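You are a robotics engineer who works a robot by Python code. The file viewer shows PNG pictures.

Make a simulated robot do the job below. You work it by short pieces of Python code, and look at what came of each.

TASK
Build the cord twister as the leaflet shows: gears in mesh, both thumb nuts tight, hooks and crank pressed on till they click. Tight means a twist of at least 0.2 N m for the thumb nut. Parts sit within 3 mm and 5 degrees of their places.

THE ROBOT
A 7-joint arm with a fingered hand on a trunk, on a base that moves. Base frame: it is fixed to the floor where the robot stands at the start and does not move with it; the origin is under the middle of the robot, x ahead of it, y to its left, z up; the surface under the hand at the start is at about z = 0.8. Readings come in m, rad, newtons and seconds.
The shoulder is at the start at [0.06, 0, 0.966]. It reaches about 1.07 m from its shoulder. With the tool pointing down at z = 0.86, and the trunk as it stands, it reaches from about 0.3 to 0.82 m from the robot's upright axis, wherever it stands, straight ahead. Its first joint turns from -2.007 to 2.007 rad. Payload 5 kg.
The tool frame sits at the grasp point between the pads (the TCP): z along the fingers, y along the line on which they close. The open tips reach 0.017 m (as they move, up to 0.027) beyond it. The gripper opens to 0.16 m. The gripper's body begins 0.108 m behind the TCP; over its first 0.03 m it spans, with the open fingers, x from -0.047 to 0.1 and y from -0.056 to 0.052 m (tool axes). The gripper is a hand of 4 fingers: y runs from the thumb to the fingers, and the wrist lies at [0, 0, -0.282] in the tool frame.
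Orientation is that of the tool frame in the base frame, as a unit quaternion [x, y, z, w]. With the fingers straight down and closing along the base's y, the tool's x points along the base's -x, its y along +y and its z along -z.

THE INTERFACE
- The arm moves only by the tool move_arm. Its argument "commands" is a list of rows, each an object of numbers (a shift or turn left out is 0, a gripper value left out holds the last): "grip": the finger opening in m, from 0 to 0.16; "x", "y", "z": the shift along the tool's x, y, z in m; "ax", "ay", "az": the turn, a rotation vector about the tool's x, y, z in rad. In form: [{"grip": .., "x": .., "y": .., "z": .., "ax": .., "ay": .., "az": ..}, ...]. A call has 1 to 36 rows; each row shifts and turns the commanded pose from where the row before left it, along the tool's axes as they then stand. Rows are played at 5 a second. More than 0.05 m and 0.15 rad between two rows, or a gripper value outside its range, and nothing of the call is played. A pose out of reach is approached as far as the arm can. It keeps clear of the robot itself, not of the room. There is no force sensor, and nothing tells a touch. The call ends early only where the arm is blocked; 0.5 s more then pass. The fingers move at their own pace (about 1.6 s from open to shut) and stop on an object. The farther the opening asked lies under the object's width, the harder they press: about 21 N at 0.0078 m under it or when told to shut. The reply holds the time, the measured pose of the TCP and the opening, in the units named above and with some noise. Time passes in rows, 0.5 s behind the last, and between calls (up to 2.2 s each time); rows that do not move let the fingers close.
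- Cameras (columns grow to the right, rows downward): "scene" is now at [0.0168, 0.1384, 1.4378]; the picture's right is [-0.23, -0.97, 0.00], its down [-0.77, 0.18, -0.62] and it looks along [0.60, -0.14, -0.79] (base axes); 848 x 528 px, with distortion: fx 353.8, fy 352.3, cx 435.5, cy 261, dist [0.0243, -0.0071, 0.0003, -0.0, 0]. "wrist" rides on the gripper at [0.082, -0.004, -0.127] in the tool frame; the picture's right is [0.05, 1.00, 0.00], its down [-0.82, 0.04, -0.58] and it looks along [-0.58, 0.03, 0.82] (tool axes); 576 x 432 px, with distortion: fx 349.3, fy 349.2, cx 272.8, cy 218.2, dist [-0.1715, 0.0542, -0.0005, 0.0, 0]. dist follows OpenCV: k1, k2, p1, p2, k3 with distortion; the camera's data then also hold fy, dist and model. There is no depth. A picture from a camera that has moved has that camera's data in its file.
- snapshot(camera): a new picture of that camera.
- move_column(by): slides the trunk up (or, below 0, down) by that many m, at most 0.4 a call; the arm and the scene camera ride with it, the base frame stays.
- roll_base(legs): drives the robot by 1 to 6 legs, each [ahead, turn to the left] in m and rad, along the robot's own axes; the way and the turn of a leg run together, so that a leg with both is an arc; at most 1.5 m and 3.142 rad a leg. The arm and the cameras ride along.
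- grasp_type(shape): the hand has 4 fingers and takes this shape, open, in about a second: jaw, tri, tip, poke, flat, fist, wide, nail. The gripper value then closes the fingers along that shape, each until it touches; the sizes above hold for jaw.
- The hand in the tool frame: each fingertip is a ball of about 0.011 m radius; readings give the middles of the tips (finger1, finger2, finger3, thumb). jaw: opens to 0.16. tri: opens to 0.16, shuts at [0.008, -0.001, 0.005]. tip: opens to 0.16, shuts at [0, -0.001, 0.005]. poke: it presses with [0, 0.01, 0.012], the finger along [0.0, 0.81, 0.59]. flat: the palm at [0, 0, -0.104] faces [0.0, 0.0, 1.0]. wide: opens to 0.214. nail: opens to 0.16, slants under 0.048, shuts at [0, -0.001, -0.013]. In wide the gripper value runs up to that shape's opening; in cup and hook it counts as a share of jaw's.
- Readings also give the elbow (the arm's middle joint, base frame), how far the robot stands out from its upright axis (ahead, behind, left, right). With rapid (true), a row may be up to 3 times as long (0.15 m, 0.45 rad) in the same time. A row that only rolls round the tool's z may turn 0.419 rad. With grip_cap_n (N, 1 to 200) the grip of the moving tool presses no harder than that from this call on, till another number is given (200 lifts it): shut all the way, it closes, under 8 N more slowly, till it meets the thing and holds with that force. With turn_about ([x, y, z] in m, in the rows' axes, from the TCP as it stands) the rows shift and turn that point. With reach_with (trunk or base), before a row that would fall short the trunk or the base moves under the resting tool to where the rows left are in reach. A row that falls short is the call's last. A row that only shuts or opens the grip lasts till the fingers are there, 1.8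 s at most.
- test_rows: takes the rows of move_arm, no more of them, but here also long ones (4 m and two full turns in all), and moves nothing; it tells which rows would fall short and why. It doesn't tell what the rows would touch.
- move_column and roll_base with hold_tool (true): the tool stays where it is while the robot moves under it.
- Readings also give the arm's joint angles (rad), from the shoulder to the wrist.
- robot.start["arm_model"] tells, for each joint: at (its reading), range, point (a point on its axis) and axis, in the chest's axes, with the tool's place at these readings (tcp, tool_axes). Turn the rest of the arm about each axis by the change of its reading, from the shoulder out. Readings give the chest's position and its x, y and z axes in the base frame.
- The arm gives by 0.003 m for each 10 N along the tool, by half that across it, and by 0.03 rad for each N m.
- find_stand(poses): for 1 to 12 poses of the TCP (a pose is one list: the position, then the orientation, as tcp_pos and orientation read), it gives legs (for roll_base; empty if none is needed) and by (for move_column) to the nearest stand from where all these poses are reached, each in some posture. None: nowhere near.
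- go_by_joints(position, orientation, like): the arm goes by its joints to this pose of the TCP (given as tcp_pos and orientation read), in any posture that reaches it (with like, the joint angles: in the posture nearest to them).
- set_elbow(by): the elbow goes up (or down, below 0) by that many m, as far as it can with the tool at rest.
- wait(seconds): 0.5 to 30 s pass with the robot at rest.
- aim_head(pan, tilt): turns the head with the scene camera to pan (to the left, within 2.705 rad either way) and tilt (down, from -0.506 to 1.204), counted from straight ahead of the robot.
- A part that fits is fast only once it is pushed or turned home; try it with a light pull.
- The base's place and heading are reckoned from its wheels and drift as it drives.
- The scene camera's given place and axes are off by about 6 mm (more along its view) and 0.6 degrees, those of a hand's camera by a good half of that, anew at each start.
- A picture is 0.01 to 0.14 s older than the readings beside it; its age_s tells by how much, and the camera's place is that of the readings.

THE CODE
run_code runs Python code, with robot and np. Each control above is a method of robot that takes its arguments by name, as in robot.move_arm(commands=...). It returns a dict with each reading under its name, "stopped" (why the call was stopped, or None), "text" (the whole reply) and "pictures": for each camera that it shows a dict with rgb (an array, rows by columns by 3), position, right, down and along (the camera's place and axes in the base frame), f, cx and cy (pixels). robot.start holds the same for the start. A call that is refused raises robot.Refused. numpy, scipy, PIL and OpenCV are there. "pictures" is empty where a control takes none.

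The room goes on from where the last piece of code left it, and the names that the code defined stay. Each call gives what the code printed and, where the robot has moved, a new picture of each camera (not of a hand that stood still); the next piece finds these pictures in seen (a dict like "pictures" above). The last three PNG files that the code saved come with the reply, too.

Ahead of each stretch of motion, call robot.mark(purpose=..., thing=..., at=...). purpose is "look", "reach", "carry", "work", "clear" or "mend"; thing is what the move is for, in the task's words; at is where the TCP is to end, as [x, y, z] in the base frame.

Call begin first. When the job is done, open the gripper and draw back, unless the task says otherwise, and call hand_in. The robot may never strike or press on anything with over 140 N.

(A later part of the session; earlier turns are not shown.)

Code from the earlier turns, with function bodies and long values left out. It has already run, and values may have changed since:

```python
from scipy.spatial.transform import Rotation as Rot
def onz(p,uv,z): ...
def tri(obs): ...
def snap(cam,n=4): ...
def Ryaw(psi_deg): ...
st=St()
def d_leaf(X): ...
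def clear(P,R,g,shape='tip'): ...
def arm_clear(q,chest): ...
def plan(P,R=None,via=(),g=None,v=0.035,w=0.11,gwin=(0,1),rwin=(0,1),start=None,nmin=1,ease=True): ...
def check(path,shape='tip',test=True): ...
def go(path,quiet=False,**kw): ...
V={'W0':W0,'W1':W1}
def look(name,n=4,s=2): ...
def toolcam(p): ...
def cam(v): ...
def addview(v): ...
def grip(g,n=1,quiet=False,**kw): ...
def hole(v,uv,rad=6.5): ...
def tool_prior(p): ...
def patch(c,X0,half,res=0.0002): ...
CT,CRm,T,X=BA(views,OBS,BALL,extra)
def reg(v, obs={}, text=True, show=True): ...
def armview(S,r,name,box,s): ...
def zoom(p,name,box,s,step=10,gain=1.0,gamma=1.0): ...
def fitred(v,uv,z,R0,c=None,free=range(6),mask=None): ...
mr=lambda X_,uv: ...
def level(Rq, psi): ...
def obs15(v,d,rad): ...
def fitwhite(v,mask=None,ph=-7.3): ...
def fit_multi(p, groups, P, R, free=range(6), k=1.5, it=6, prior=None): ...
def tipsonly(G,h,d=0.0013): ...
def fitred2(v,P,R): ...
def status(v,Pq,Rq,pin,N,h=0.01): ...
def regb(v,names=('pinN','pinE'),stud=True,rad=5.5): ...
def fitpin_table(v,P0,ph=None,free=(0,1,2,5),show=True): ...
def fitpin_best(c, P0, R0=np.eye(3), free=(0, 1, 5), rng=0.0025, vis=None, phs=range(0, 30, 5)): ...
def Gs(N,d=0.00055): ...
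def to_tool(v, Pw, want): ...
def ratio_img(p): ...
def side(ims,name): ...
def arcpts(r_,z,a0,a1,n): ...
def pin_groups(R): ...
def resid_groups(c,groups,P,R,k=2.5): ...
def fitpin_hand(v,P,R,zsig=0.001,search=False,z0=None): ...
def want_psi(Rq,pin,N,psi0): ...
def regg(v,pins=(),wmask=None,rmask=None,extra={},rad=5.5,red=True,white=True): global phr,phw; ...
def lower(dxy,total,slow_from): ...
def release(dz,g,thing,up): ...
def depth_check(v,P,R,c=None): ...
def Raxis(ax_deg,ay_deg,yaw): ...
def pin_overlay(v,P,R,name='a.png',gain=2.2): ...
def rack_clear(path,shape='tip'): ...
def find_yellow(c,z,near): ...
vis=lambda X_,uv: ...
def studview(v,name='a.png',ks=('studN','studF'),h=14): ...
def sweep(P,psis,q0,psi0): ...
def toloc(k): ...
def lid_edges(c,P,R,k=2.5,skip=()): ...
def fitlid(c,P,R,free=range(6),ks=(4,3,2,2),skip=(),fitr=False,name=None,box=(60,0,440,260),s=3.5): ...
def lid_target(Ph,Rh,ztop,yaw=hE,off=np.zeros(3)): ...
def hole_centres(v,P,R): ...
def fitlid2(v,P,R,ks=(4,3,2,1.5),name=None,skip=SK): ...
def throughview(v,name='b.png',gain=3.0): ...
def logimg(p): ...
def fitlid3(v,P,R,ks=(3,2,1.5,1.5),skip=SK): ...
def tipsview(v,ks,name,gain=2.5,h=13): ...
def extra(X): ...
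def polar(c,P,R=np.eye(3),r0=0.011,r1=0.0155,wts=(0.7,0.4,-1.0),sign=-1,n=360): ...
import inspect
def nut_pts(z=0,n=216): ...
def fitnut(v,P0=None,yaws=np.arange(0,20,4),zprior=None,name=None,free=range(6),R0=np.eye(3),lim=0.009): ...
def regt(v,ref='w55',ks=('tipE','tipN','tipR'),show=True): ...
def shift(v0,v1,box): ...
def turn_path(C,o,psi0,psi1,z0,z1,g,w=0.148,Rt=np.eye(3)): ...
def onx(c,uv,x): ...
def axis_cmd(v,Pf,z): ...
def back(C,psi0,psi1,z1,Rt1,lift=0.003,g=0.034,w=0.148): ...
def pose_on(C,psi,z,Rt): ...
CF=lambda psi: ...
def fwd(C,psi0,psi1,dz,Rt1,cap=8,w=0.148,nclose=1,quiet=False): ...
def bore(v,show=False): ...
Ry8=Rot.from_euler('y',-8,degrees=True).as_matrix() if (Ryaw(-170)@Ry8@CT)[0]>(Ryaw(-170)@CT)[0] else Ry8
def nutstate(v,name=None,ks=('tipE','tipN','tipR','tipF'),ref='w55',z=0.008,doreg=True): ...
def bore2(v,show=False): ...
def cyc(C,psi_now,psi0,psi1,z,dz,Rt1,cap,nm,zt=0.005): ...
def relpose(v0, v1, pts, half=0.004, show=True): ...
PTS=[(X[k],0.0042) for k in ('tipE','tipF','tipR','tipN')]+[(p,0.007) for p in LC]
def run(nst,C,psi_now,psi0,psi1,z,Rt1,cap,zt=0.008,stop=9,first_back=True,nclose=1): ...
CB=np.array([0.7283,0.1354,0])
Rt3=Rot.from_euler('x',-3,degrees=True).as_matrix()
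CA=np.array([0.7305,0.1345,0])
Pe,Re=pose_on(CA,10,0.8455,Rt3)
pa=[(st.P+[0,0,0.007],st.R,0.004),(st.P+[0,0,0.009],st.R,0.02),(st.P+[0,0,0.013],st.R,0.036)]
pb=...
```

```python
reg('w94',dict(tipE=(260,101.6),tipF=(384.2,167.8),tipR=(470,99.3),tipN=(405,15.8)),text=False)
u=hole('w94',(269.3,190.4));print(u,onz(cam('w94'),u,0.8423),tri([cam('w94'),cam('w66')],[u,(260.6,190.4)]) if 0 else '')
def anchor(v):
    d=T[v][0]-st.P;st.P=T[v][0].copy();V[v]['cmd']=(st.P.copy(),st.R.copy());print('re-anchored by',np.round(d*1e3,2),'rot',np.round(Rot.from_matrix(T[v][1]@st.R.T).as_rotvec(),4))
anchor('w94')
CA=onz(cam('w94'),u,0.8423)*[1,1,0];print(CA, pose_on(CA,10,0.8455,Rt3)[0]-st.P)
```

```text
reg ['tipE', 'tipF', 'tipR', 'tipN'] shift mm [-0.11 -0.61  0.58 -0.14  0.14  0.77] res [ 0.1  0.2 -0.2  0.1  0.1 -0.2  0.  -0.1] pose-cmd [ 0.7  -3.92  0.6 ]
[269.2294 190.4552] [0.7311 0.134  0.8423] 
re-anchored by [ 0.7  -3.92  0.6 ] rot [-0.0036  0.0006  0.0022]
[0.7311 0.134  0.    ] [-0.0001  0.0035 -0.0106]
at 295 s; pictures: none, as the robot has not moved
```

```python
robot.mark(purpose='work',thing='thumb nut',at=[0.731,0.134,0.846])
Pt_,_=pose_on(CA,10,0.8458,Rt3)
go([(Pt_+[0,-0.001,0.007],st.R,0.035),(Pt_+[0,0,0.004],st.R,0.034),(Pt_+[0,0,0.0015],st.R,0.033),(Pt_,st.R,0.032)])
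look('w95',4,0);nutstate('w95',z=0.005,doreg=False)
go([(st.P,st.R,0.0)]*4,grip_cap_n=200)
look('w96',4,0);nutstate('w96','a.png',z=0.005,doreg=False);
```

```text
t 295.8 cmd [0.731  0.1347 0.8458] err mm [ 0.7 -1.2 -0.7] rot err [-0.0021 -0.0007 -0.0003] open 0.0313 q [-0.049, 0.951, 0.223, 1.216, -0.478, 1.162, -1.794] chest [0.0005, 0.0009, 1.1158]
w95 P [-0.75 -0.13  6.84] axis deg [ 0.1 -2.7] yaw 1.0 {'n': [76, 71, 36, 61], 'rms': 0.16, 'bias': array([0.55, 0.22, 0.13, 0.11])}
  world top [732.4  134.51 838.44] cmd frame [731.71 135.03 838.96] lobe heading 9.0 tips [[0.0301, 0.1252, -0.0151], [-0.0003, 0.0256, 0.0072], [-0.0291, 0.1255, -0.0149], [-0.0005, -0.0281, 0.0037]]
t 297.5 cmd [0.731  0.1347 0.8458] err mm [0.2 1.1 0.3] rot err [ 0.0021 -0.0024  0.0016] open 0.0203 q [-0.045, 0.951, 0.227, 1.218, -0.475, 1.162, -1.798] chest [0.0004, 0.0011, 1.1158]
w96 P [-0.8  -1.53  6.88] axis deg [ 0.1 -2.9] yaw 0.9 {'n': [76, 70, 36, 62], 'rms': 0.19, 'bias': array([0.39, 0.13, 0.08, 0.03])}
  world top [732.17 135.39 839.93] cmd frame [732.   133.66 838.85] lobe heading 9.2 tips [[0.0299, 0.1128, -0.0063], [0.0, 0.0188, 0.0064], [-0.03, 0.1123, -0.0048], [0.0003, -0.0242, 0.0035]]
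at 298 s; pictures: scene, wrist, a.png
```

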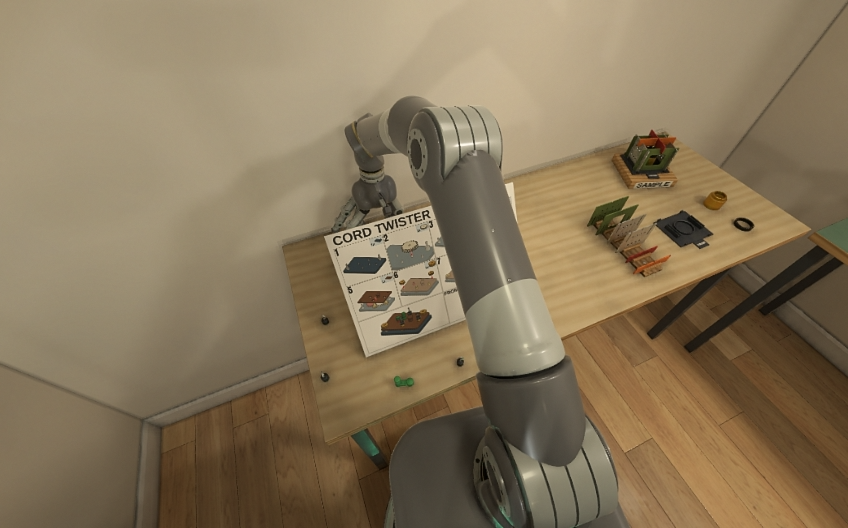

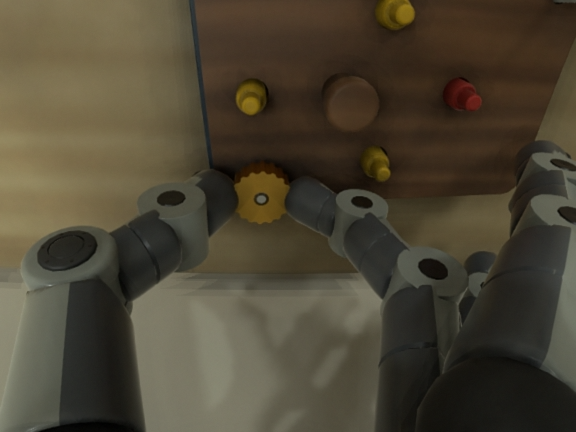

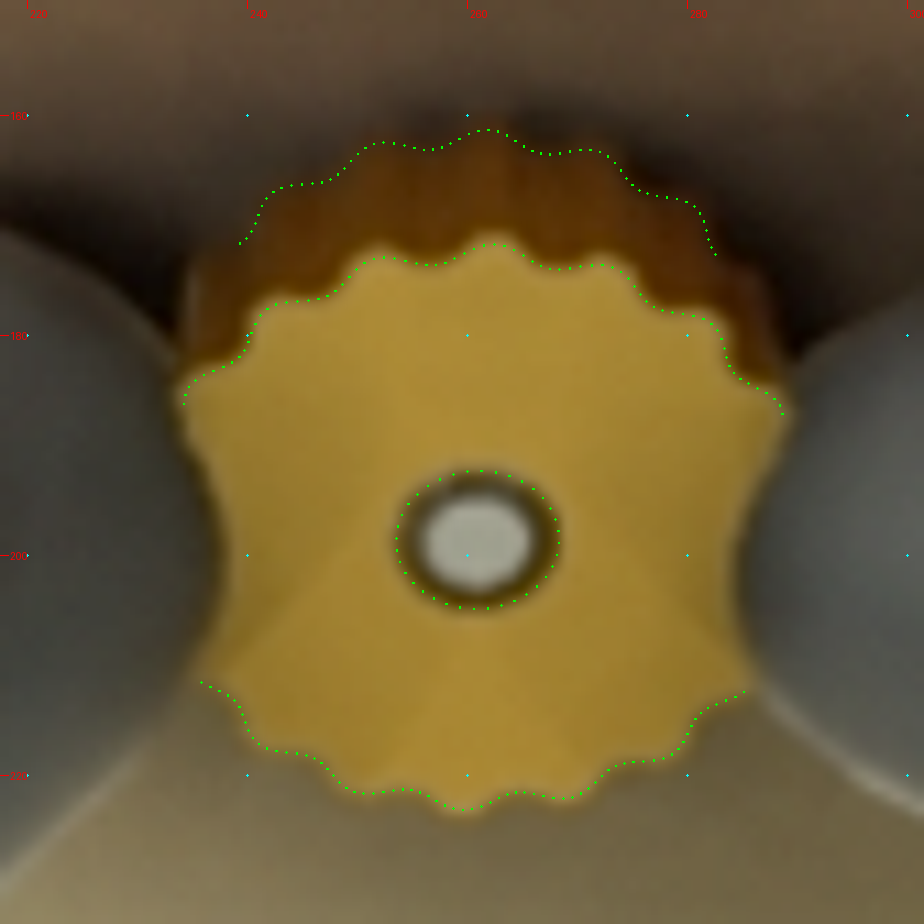

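```python
def lidyaw(v,ref='w94'):
    # wind-up of the hand against the lid, from the stubs
    addview(v);T0=T[v];relpose(ref,v,PTS,show=False);e=Rot.from_matrix(T[v][1]@V[v]['cmd'][1].T).as_rotvec();return np.round(e,4),np.round((T[v][0]-V[v]['cmd'][0])*1e3,2)
print('w95',lidyaw('w95'));print('w96',lidyaw('w96'))
go([(*pose_on(CA,p_,st.P[2],Rt3),0.0) for p_ in (6,2)])
look('w97',4,0);nutstate('w97','a.png',z=0.005,doreg=False);print(lidyaw('w97'))
```

```text
w95 (array([-0.0008,  0.0022,  0.003 ]), array([ 1.03, -0.57,  0.43]))
w96 (array([ 0.0006, -0.0054,  0.0036]), array([0.39, 0.61, 1.79]))
t 298.3 cmd [0.7311 0.1347 0.8458] err mm [0.1 1.  0.3] rot err [-0.0003  0.0008  0.0112] open 0.0203 q [-0.061, 0.944, 0.201, 1.225, -0.447, 1.15, -1.676] chest [0.0004, 0.0012, 1.1157]
w97 P [-1.11 -1.58  7.16] axis deg [-0.  -3.1] yaw 16.2 {'n': [75, 70, 36, 63], 'rms': 0.17, 'bias': array([0.44, 0.15, 0.12, 0.11])}
  world top [732.26 134.09 838.67] cmd frame [732.25 133.52 838.57] lobe heading 6.4 tips [[0.0297, 0.0974, 0.0042], [0.0, 0.0188, 0.0064], [-0.03, 0.0964, 0.0037], [0.0003, -0.0242, 0.0035]]
(array([-0.002 ,  0.0024,  0.0129]), array([0.53, 0.65, 1.37]))
at 298 s; pictures: scene, wrist, a.png
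```

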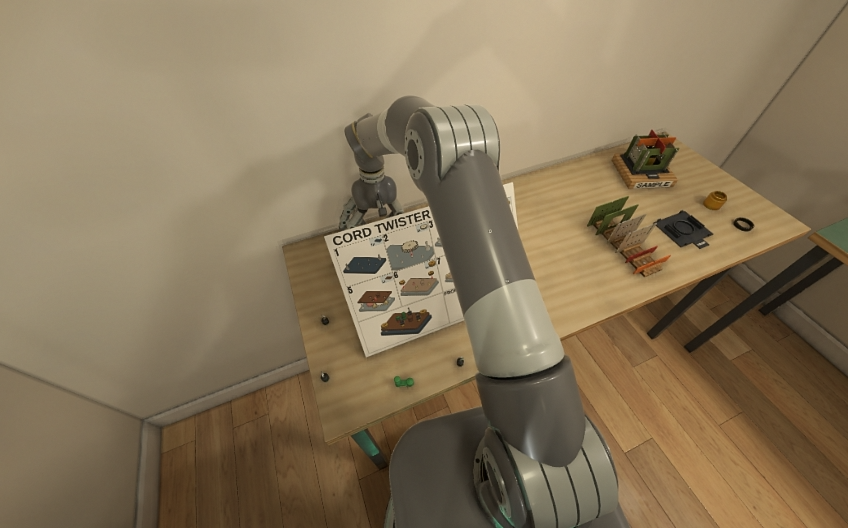

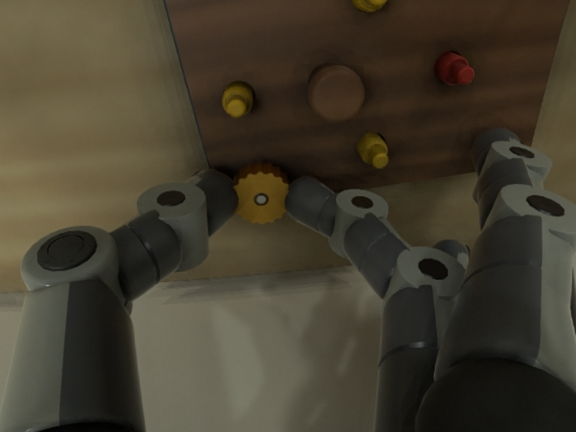

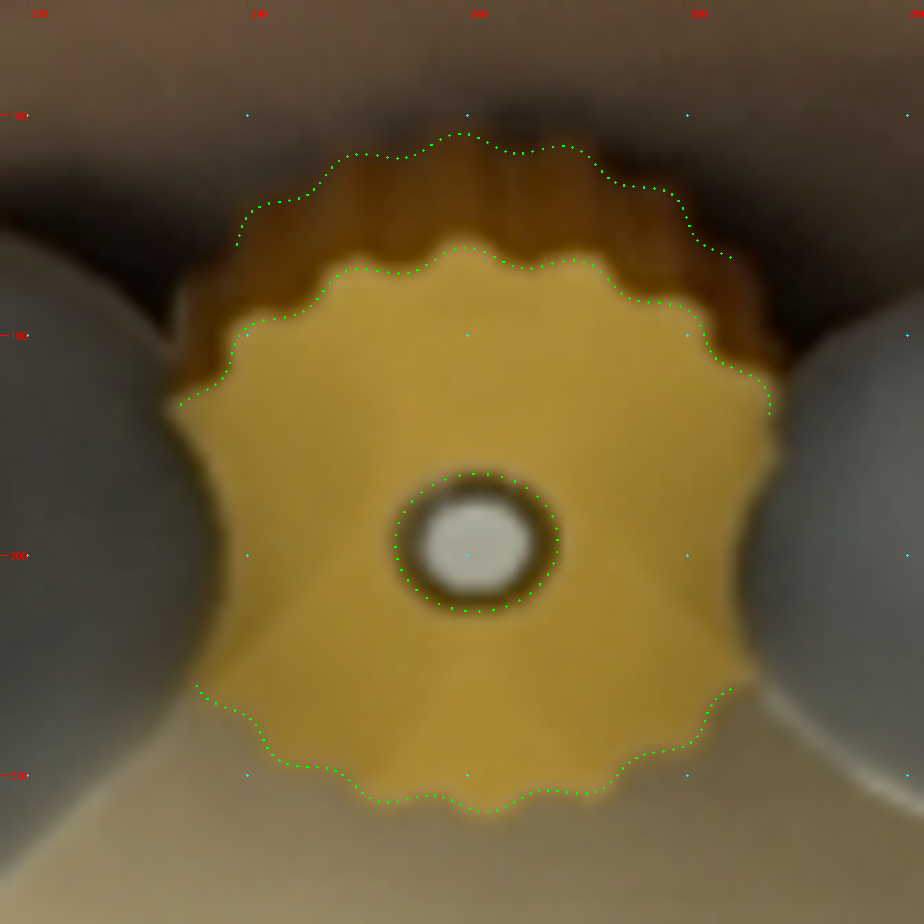

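```python
go([(*pose_on(CA,p_,st.P[2],Rt3),0.0) for p_ in (-2,-6)])
look('w98',4,0);nutstate('w98','a.png',z=0.005,doreg=False);print(lidyaw('w98'))
```

```text
t 299.1 cmd [0.7312 0.1347 0.8458] err mm [-0.3  0.8  0.4] rot err [0.0037 0.0002 0.0127] open 0.0204 q [-0.073, 0.937, 0.176, 1.234, -0.415, 1.131, -1.546] chest [0.0004, 0.001, 1.1158]
w98 P [-0.4  -1.63  7.05] axis deg [-0.5 -3.2] yaw 12.5 {'n': [75, 69, 36, 63], 'rms': 0.16, 'bias': array([ 0.35, -0.09,  0.09,  0.22])}
  world top [731.97 133.97 838.93] cmd frame [731.46 133.38 838.68] lobe heading 2.1 tips [[0.0297, 0.0974, 0.0042], [0.0, 0.0188, 0.0064], [-0.0296, 0.0945, 0.0041], [0.0003, -0.0242, 0.0035]]
(array([0.0052, 0.0008, 0.014 ]), array([1.2 , 0.43, 1.24]))
at 299 s; pictures: scene, wrist, a.png
```

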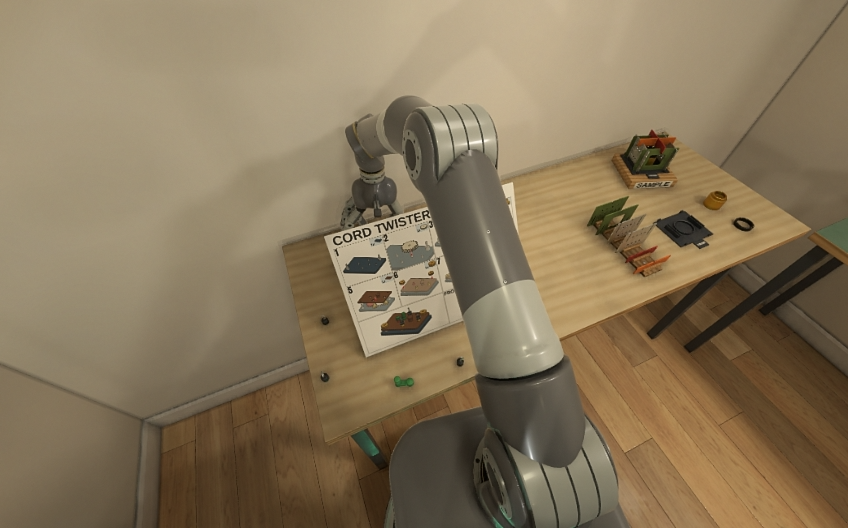

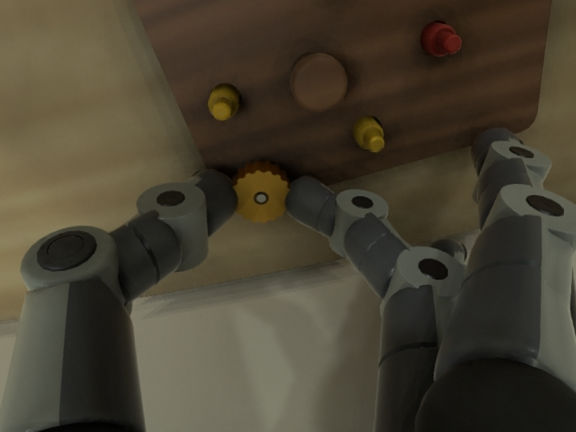

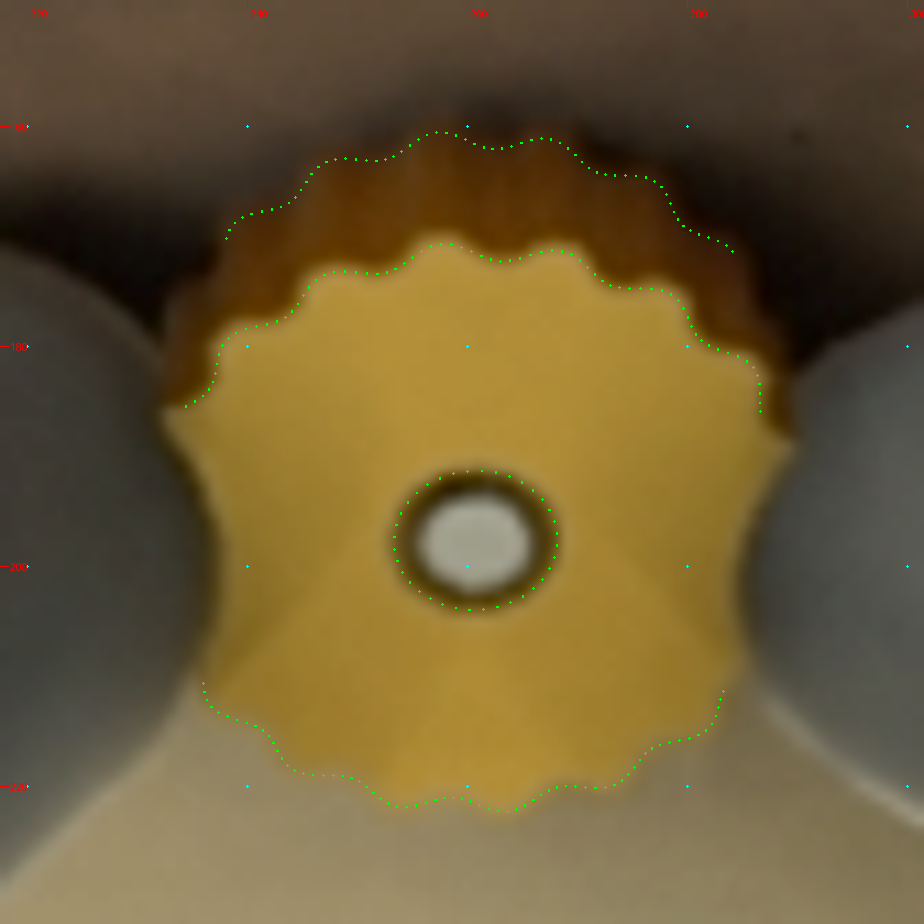

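```python
go([(*pose_on(CA,p_,st.P[2],Rt3),0.0) for p_ in (-9,-12)])
look('w99',4,0);nutstate('w99','a.png',z=0.005,doreg=False);print(lidyaw('w99'))
robot.mark(purpose='clear',thing='thumb nut',at=[0.72,0.12,0.89])
go([(st.P,st.R,0.036)],grip_cap_n=200)
look('w100',4,0);nutstate('w100',z=0.005,doreg=False);print(lidyaw('w100'))
```

```text
t 300.0 cmd [0.7313 0.1347 0.8458] err mm [ 2.8 -0.3  0. ] rot err [-0.0069 -0.0079  0.0027] open 0.0199 q [-0.093, 0.929, 0.148, 1.246, -0.396, 1.11, -1.433] chest [0.0012, 0.0003, 1.1151]
Traceback (most recent call last):
  File "code96", line 12, in fitnut
    o=fit_multi(c,G,P0,R0@Rz(y),free=free,prior=pr,it=5)
  File "code42", line 19, in fit_multi
    so=least_squares(f,np.zeros(len(free)+len(D)),loss='soft_l1',f_scale=0.3,x_scale=np.r_[[0.001 if j<3 else 0.02 for j in free],np.ones(len(D))])
  File "code42", line 16, in f
    P2,R2=ap(x);o=[((proj(p,a@R2.T+P2)-e)*nv).sum(1)+x[len(free)+j] for j,(a,e,nv) in enumerate(D)]+[(x[len(free):]-0.25)*2]
                     ~~~~^^^^^^^^^^^^^
  File "code2", line 18, in proj
    uv=uv.reshape(-1,2)
       ^^^^^^^^^^
AttributeError: 'NoneType' object has no attribute 'reshape'
at 300 s; pictures: scene, wrist
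```

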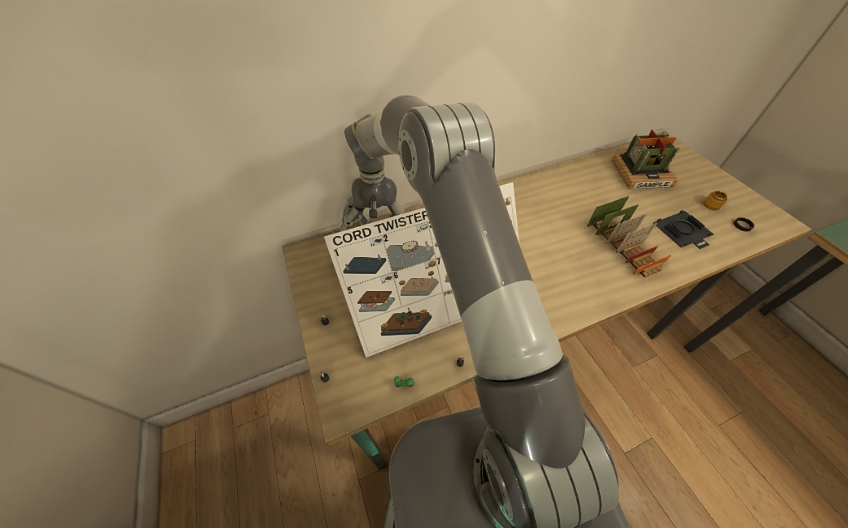

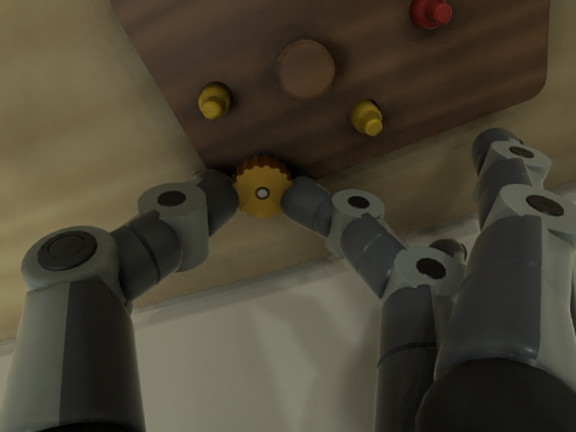

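```python
robot.mark(purpose='clear',thing='thumb nut',at=[0.72,0.12,0.89])
go([(st.P,st.R,0.036)],grip_cap_n=200)
look('w100',4,0);print(lidyaw('w99'),lidyaw('w100'))
c=toolcam(V['w100']);u=hole('w100',(262,197));print(u)
P,R=fitnut('w100',P0=onz(c,u,0.007),R0=Raxis(0,-3,0),name='a.png');Rw=T['w100'][1]@R;print('heading',np.degrees(np.arctan2(Rw[1,0],Rw[0,0]))%20,onz(cam('w100'),u,0.8423))
Tp=tool_prior(V['w100']);print('vision-readings',np.round((T['w100'][0]-Tp[0])*1e3,2),Rot.from_matrix(T['w100'][1]@Tp[1].T).as_rotvec())
```

```text
t 301.5 cmd [0.7313 0.1347 0.8458] err mm [ 1.1 -1.1  0.7] rot err [-0.0003 -0.0025  0.0009] open 0.0399 q [-0.089, 0.929, 0.152, 1.251, -0.389, 1.11, -1.433] chest [0.0006, -0.0004, 1.1157]
(array([-0.0084, -0.009 ,  0.0079]), array([ 3.52, -0.66,  1.72])) (array([0.0013, 0.0001, 0.0022]), array([0.12, 0.13, 1.02]))
[260.8907 200.0579]
w100 P [-1.35 -1.53  6.58] axis deg [-0.3 -2.8] yaw 5.9 {'n': [75, 69, 36, 63], 'rms': 0.16, 'bias': array([0.39, 0.01, 0.07, 0.25])}
heading 2.191237204559087 [0.7311 0.1336 0.8423]
vision-readings [-0.62  0.18  0.96] [0.0011 0.0017 0.002 ]
at 301 s; pictures: scene, wrist, a.png
```

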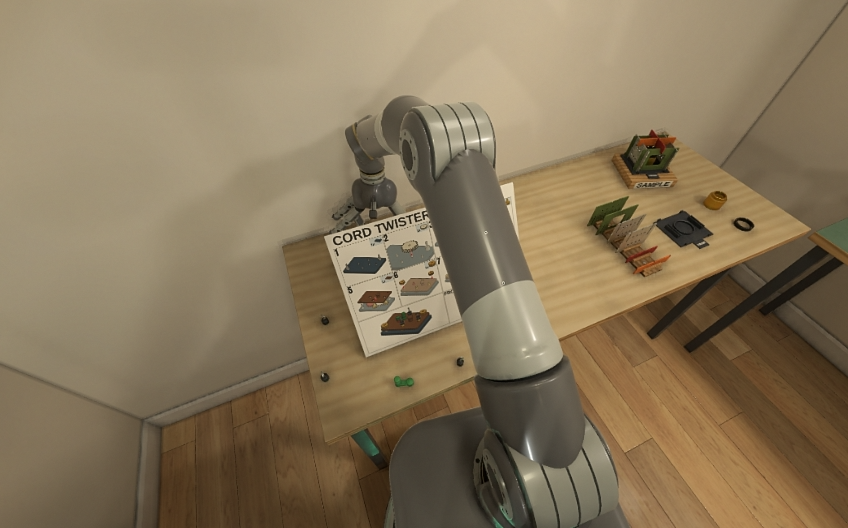

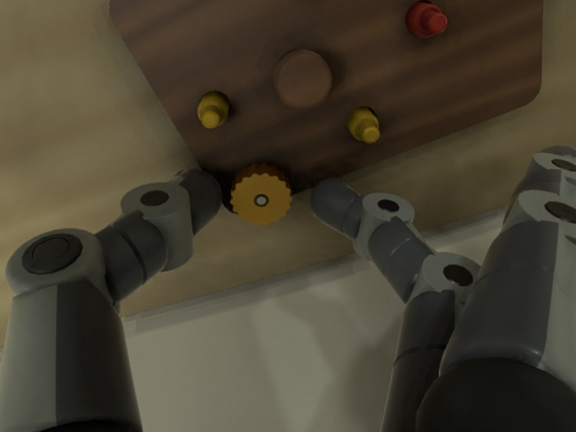

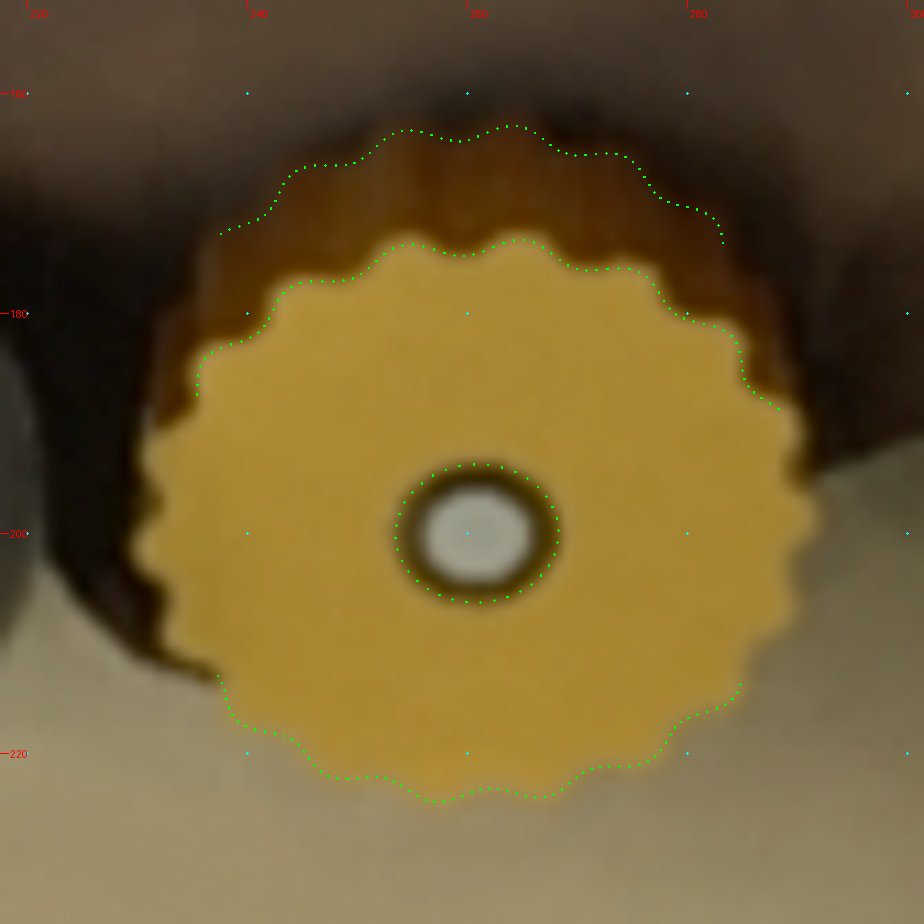

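```python
anchor('w100')
S7=snap('scene',8)
zoom(S7,'a.png',(300,290,530,400),5,step=20)
for nm,uv,z in (('nut2',(505.5,334.5),0.813),('h1',(325,321),0.815),('h2',(325,377),0.815),('h3',(460,362),0.815),('crank',(404,382),0.81)): print(nm,onz(S7,uv,z))
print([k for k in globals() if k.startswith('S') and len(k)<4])
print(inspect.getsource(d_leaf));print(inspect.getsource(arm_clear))
Pe=np.array([0.362,-0.116,0.865])
pa=plan(Pe,Ryaw(52),via=[st.P+[0,0,0.16],(0.72,0.10,1.20),(0.55,0.0,1.27),(0.36,-0.10,1.17),Pe+[0,0,0.12]],g=0.042,rwin=(0.05,0.9),v=0.045)
check(pa)
for p,r_,g in pa: print(np.round(p,3),np.round(clear(p,r_,g),3),end=' | ')
```

```text
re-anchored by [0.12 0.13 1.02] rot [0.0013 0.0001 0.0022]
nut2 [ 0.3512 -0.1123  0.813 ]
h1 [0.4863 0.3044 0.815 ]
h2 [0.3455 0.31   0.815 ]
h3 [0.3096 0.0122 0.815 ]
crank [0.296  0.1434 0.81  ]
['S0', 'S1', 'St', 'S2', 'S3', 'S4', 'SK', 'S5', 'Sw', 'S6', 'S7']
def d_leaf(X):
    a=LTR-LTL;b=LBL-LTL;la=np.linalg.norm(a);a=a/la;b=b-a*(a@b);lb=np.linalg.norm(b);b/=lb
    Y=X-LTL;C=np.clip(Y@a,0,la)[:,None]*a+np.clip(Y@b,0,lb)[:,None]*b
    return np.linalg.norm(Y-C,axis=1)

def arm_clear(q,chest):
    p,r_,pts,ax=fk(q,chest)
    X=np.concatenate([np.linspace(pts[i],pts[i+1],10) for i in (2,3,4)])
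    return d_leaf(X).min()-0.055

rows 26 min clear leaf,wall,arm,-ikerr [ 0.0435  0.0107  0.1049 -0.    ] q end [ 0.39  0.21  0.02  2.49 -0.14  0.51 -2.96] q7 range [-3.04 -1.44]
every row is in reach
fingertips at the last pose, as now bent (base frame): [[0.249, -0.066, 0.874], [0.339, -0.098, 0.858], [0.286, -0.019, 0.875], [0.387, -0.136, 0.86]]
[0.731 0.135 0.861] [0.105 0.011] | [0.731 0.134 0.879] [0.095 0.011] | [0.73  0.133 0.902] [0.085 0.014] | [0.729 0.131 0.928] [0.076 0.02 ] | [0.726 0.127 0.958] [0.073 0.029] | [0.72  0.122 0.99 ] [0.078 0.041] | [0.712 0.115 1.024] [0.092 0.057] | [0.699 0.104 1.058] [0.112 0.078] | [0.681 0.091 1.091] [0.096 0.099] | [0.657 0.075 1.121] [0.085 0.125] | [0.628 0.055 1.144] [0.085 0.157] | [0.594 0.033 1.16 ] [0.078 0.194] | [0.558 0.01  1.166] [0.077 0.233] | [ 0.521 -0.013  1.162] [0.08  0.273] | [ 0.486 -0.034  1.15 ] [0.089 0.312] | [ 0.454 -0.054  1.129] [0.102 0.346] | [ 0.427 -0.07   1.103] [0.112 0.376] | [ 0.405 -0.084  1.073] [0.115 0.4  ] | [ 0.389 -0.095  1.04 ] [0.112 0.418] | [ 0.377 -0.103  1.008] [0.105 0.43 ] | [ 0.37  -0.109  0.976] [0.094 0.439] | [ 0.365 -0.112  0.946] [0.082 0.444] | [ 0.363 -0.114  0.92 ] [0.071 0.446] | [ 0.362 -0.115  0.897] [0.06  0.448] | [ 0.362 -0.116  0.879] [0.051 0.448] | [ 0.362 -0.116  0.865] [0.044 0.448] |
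at 301 s; pictures: scene, wrist, a.png
```

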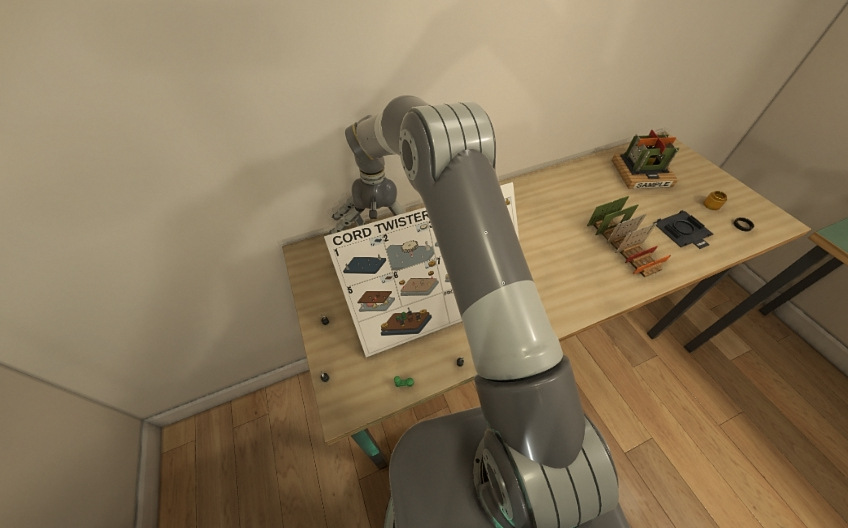

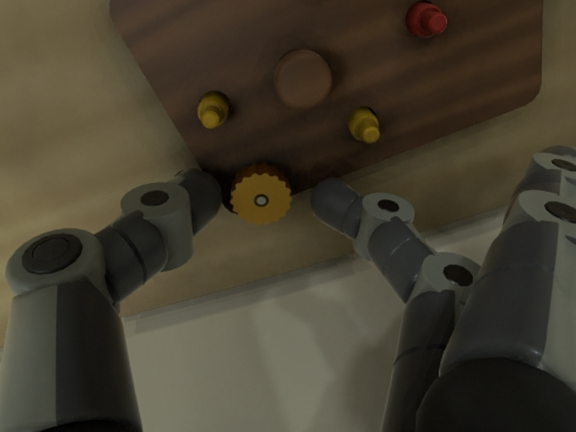

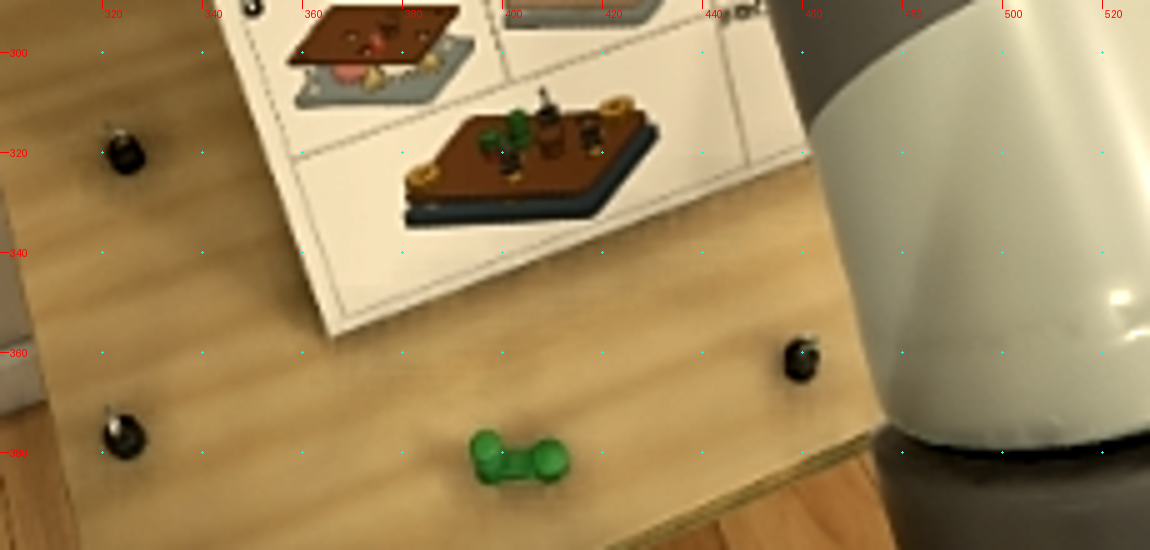

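```python
Pe=np.array([0.354,-0.113,0.865])
pa=plan(Pe,Ryaw(47),via=[st.P+[0,0,0.16],(0.71,0.10,1.18),(0.55,0.0,1.245),(0.35,-0.10,1.15),Pe+[0,0,0.12]],g=0.042,rwin=(0.04,0.97),v=0.045)
check(pa)
robot.mark(purpose='reach',thing='thumb nut',at=[0.354,-0.113,0.818])
go(pa)
look('w101',4,2)
```

```text
rows 25 min clear leaf,wall,arm,-ikerr [ 0.0519  0.0108  0.1051 -0.    ] q end [ 0.38  0.2   0.01  2.51 -0.13  0.5  -2.88] q7 range [-2.9  -1.44]
every row is in reach
fingertips at the last pose, as now bent (base frame): [[0.246, -0.053, 0.874], [0.332, -0.093, 0.858], [0.287, -0.009, 0.875], [0.377, -0.134, 0.86]]
t 307.0 cmd [ 0.354 -0.113  0.865] err mm [-0.2 -1.4 -1. ] rot err [ 0.001   0.0026 -0.0013] open 0.04 q [0.361, 0.201, -0.009, 2.51, -0.12, 0.499, -2.894] chest [0.0005, -0.0004, 1.1157]
at 307 s; pictures: scene, wrist, w101.png
```

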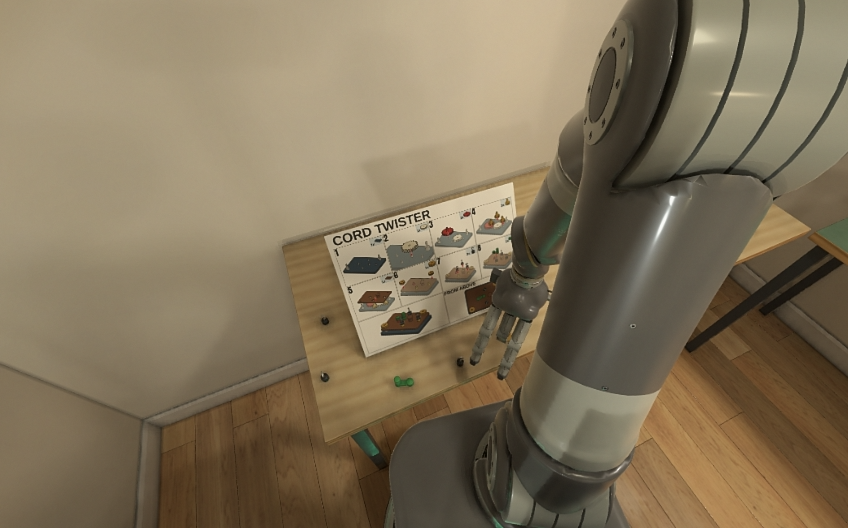

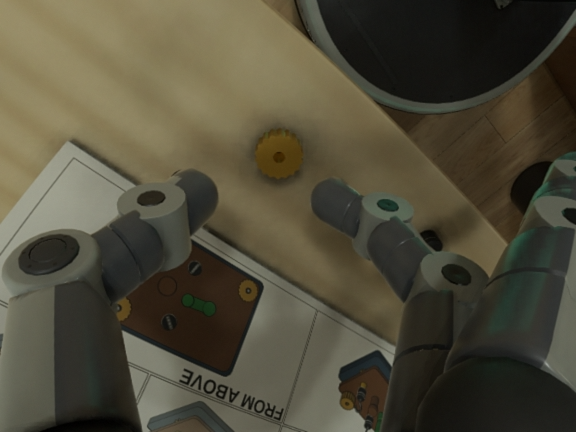

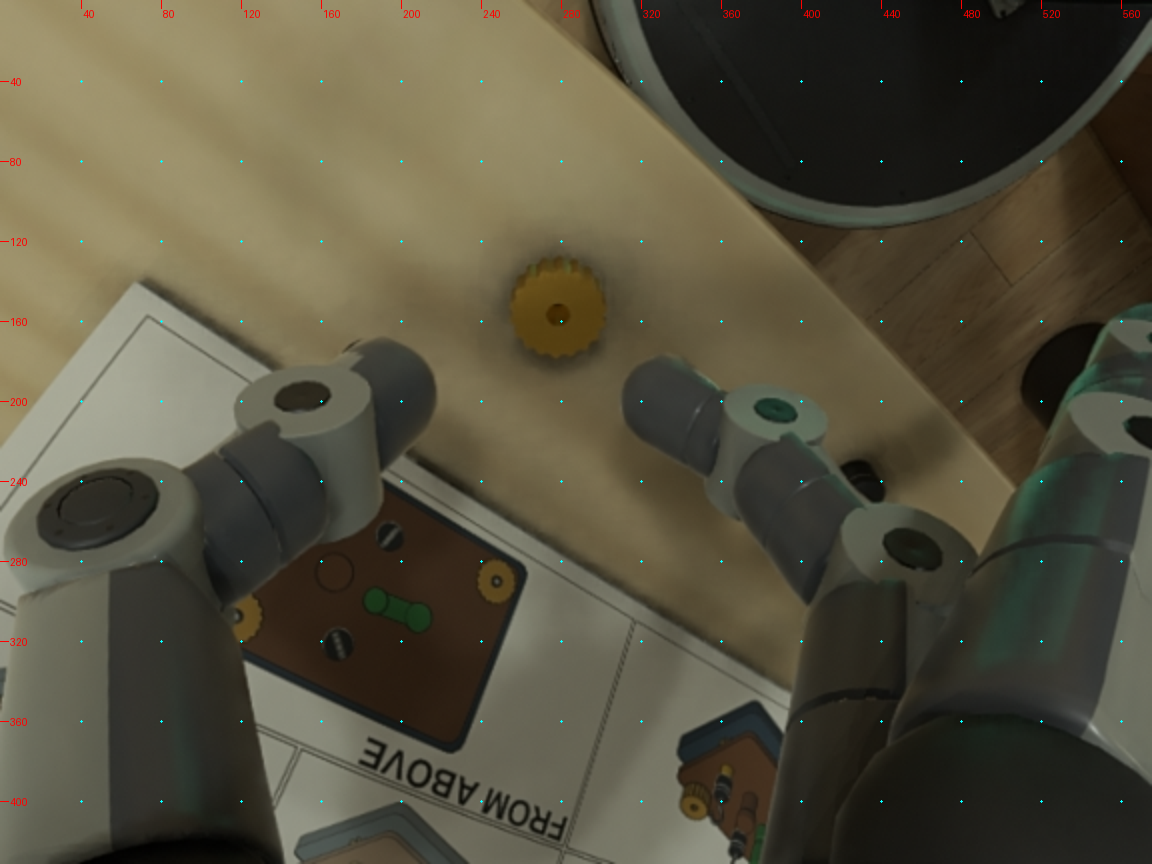

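```python
look('w101',10,0);c=addview('w101');anchor('w101')
u=hole('w101',(278.5,156.5),5.5);print(u);Pn2=onz(c,u,0.8133);print(Pn2)
P,R=fitnut('w101',P0=T['w101'][1].T@(Pn2-T['w101'][0]),name='a.png');print(T['w101'][0]+T['w101'][1]@P)
print('hook',onz(c,(431,241),0.806),'leaflet corner',onz(c,(69,141),0.803))
zoom(V['w101'],'b.png',(100,230,280,390),6,step=200)
```

```text
re-anchored by [ 0.07 -0.21 -0.25] rot [ 0.0017  0.0012 -0.0012]
[278.5759 156.8688]
[ 0.3496 -0.1077  0.8133]
w101 P [-2.93  7.12 55.59] axis deg [ 0.4 -0.5] yaw 0.0 {'n': [67, 71, 36, 61], 'rms': 0.25, 'bias': array([ 0.52,  0.26,  0.2 , -0.41])}
[ 0.3508 -0.1061  0.8092]
hook [0.31   0.0127 0.806 ] leaflet corner [ 0.4404 -0.1949  0.803 ]
at 307 s; pictures: a.png, b.png
```

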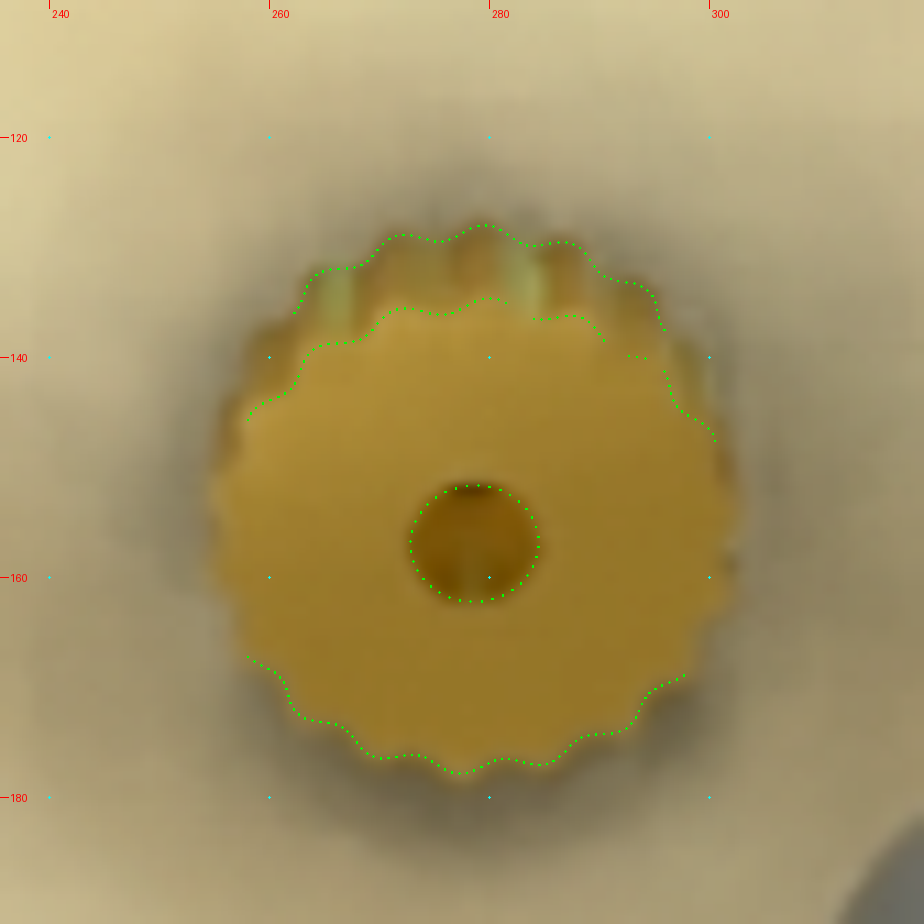

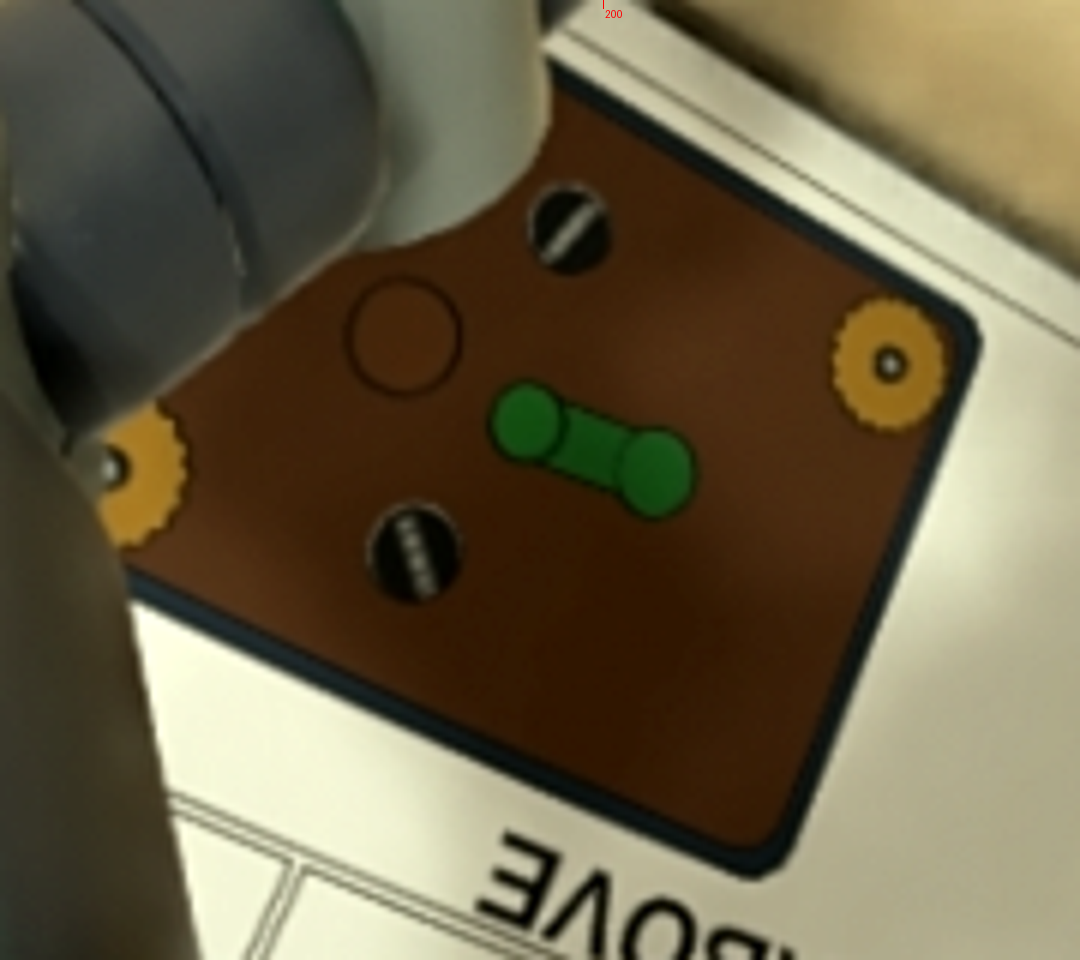

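```python
Pg=to_tool('w101',Pn2,[0,-0.0008,0.0049]);print(Pg)
go(plan(Pg,via=[Pg+[0,0,0.03]],g=0.036,v=0.014),quiet=True)
grip(0.016,1,grip_cap_n=8)
print(st.r['fingertips'])
look('w102',4,0);addview('w102');fitnut('w102',P0=np.array([0,-0.001,0.007]),name='a.png');
```

```text
[ 0.349  -0.1072  0.8182]
t 309.3 cmd [ 0.349  -0.1072  0.8182] err mm [-0.  -0.2 -0.2] rot err [-0.0008  0.0018 -0.0013] open 0.0259 q [0.421, 0.337, 0.066, 2.536, -0.157, 0.314, -2.752] chest [0.0005, -0.0005, 1.116]
[[0.0296, 0.1139, -0.0075], [-0.0006, 0.0204, 0.005], [-0.0302, 0.1151, -0.0066], [0.0006, -0.0249, 0.0033]]
w102 P [-2.21 -1.52  7.99] axis deg [-0.3 -0.4] yaw 0.3 {'n': [13, 70, 36, 59], 'rms': 0.26, 'bias': array([ 0.45,  0.22,  0.18, -0.03])}
at 309 s; pictures: scene, wrist, a.png
```

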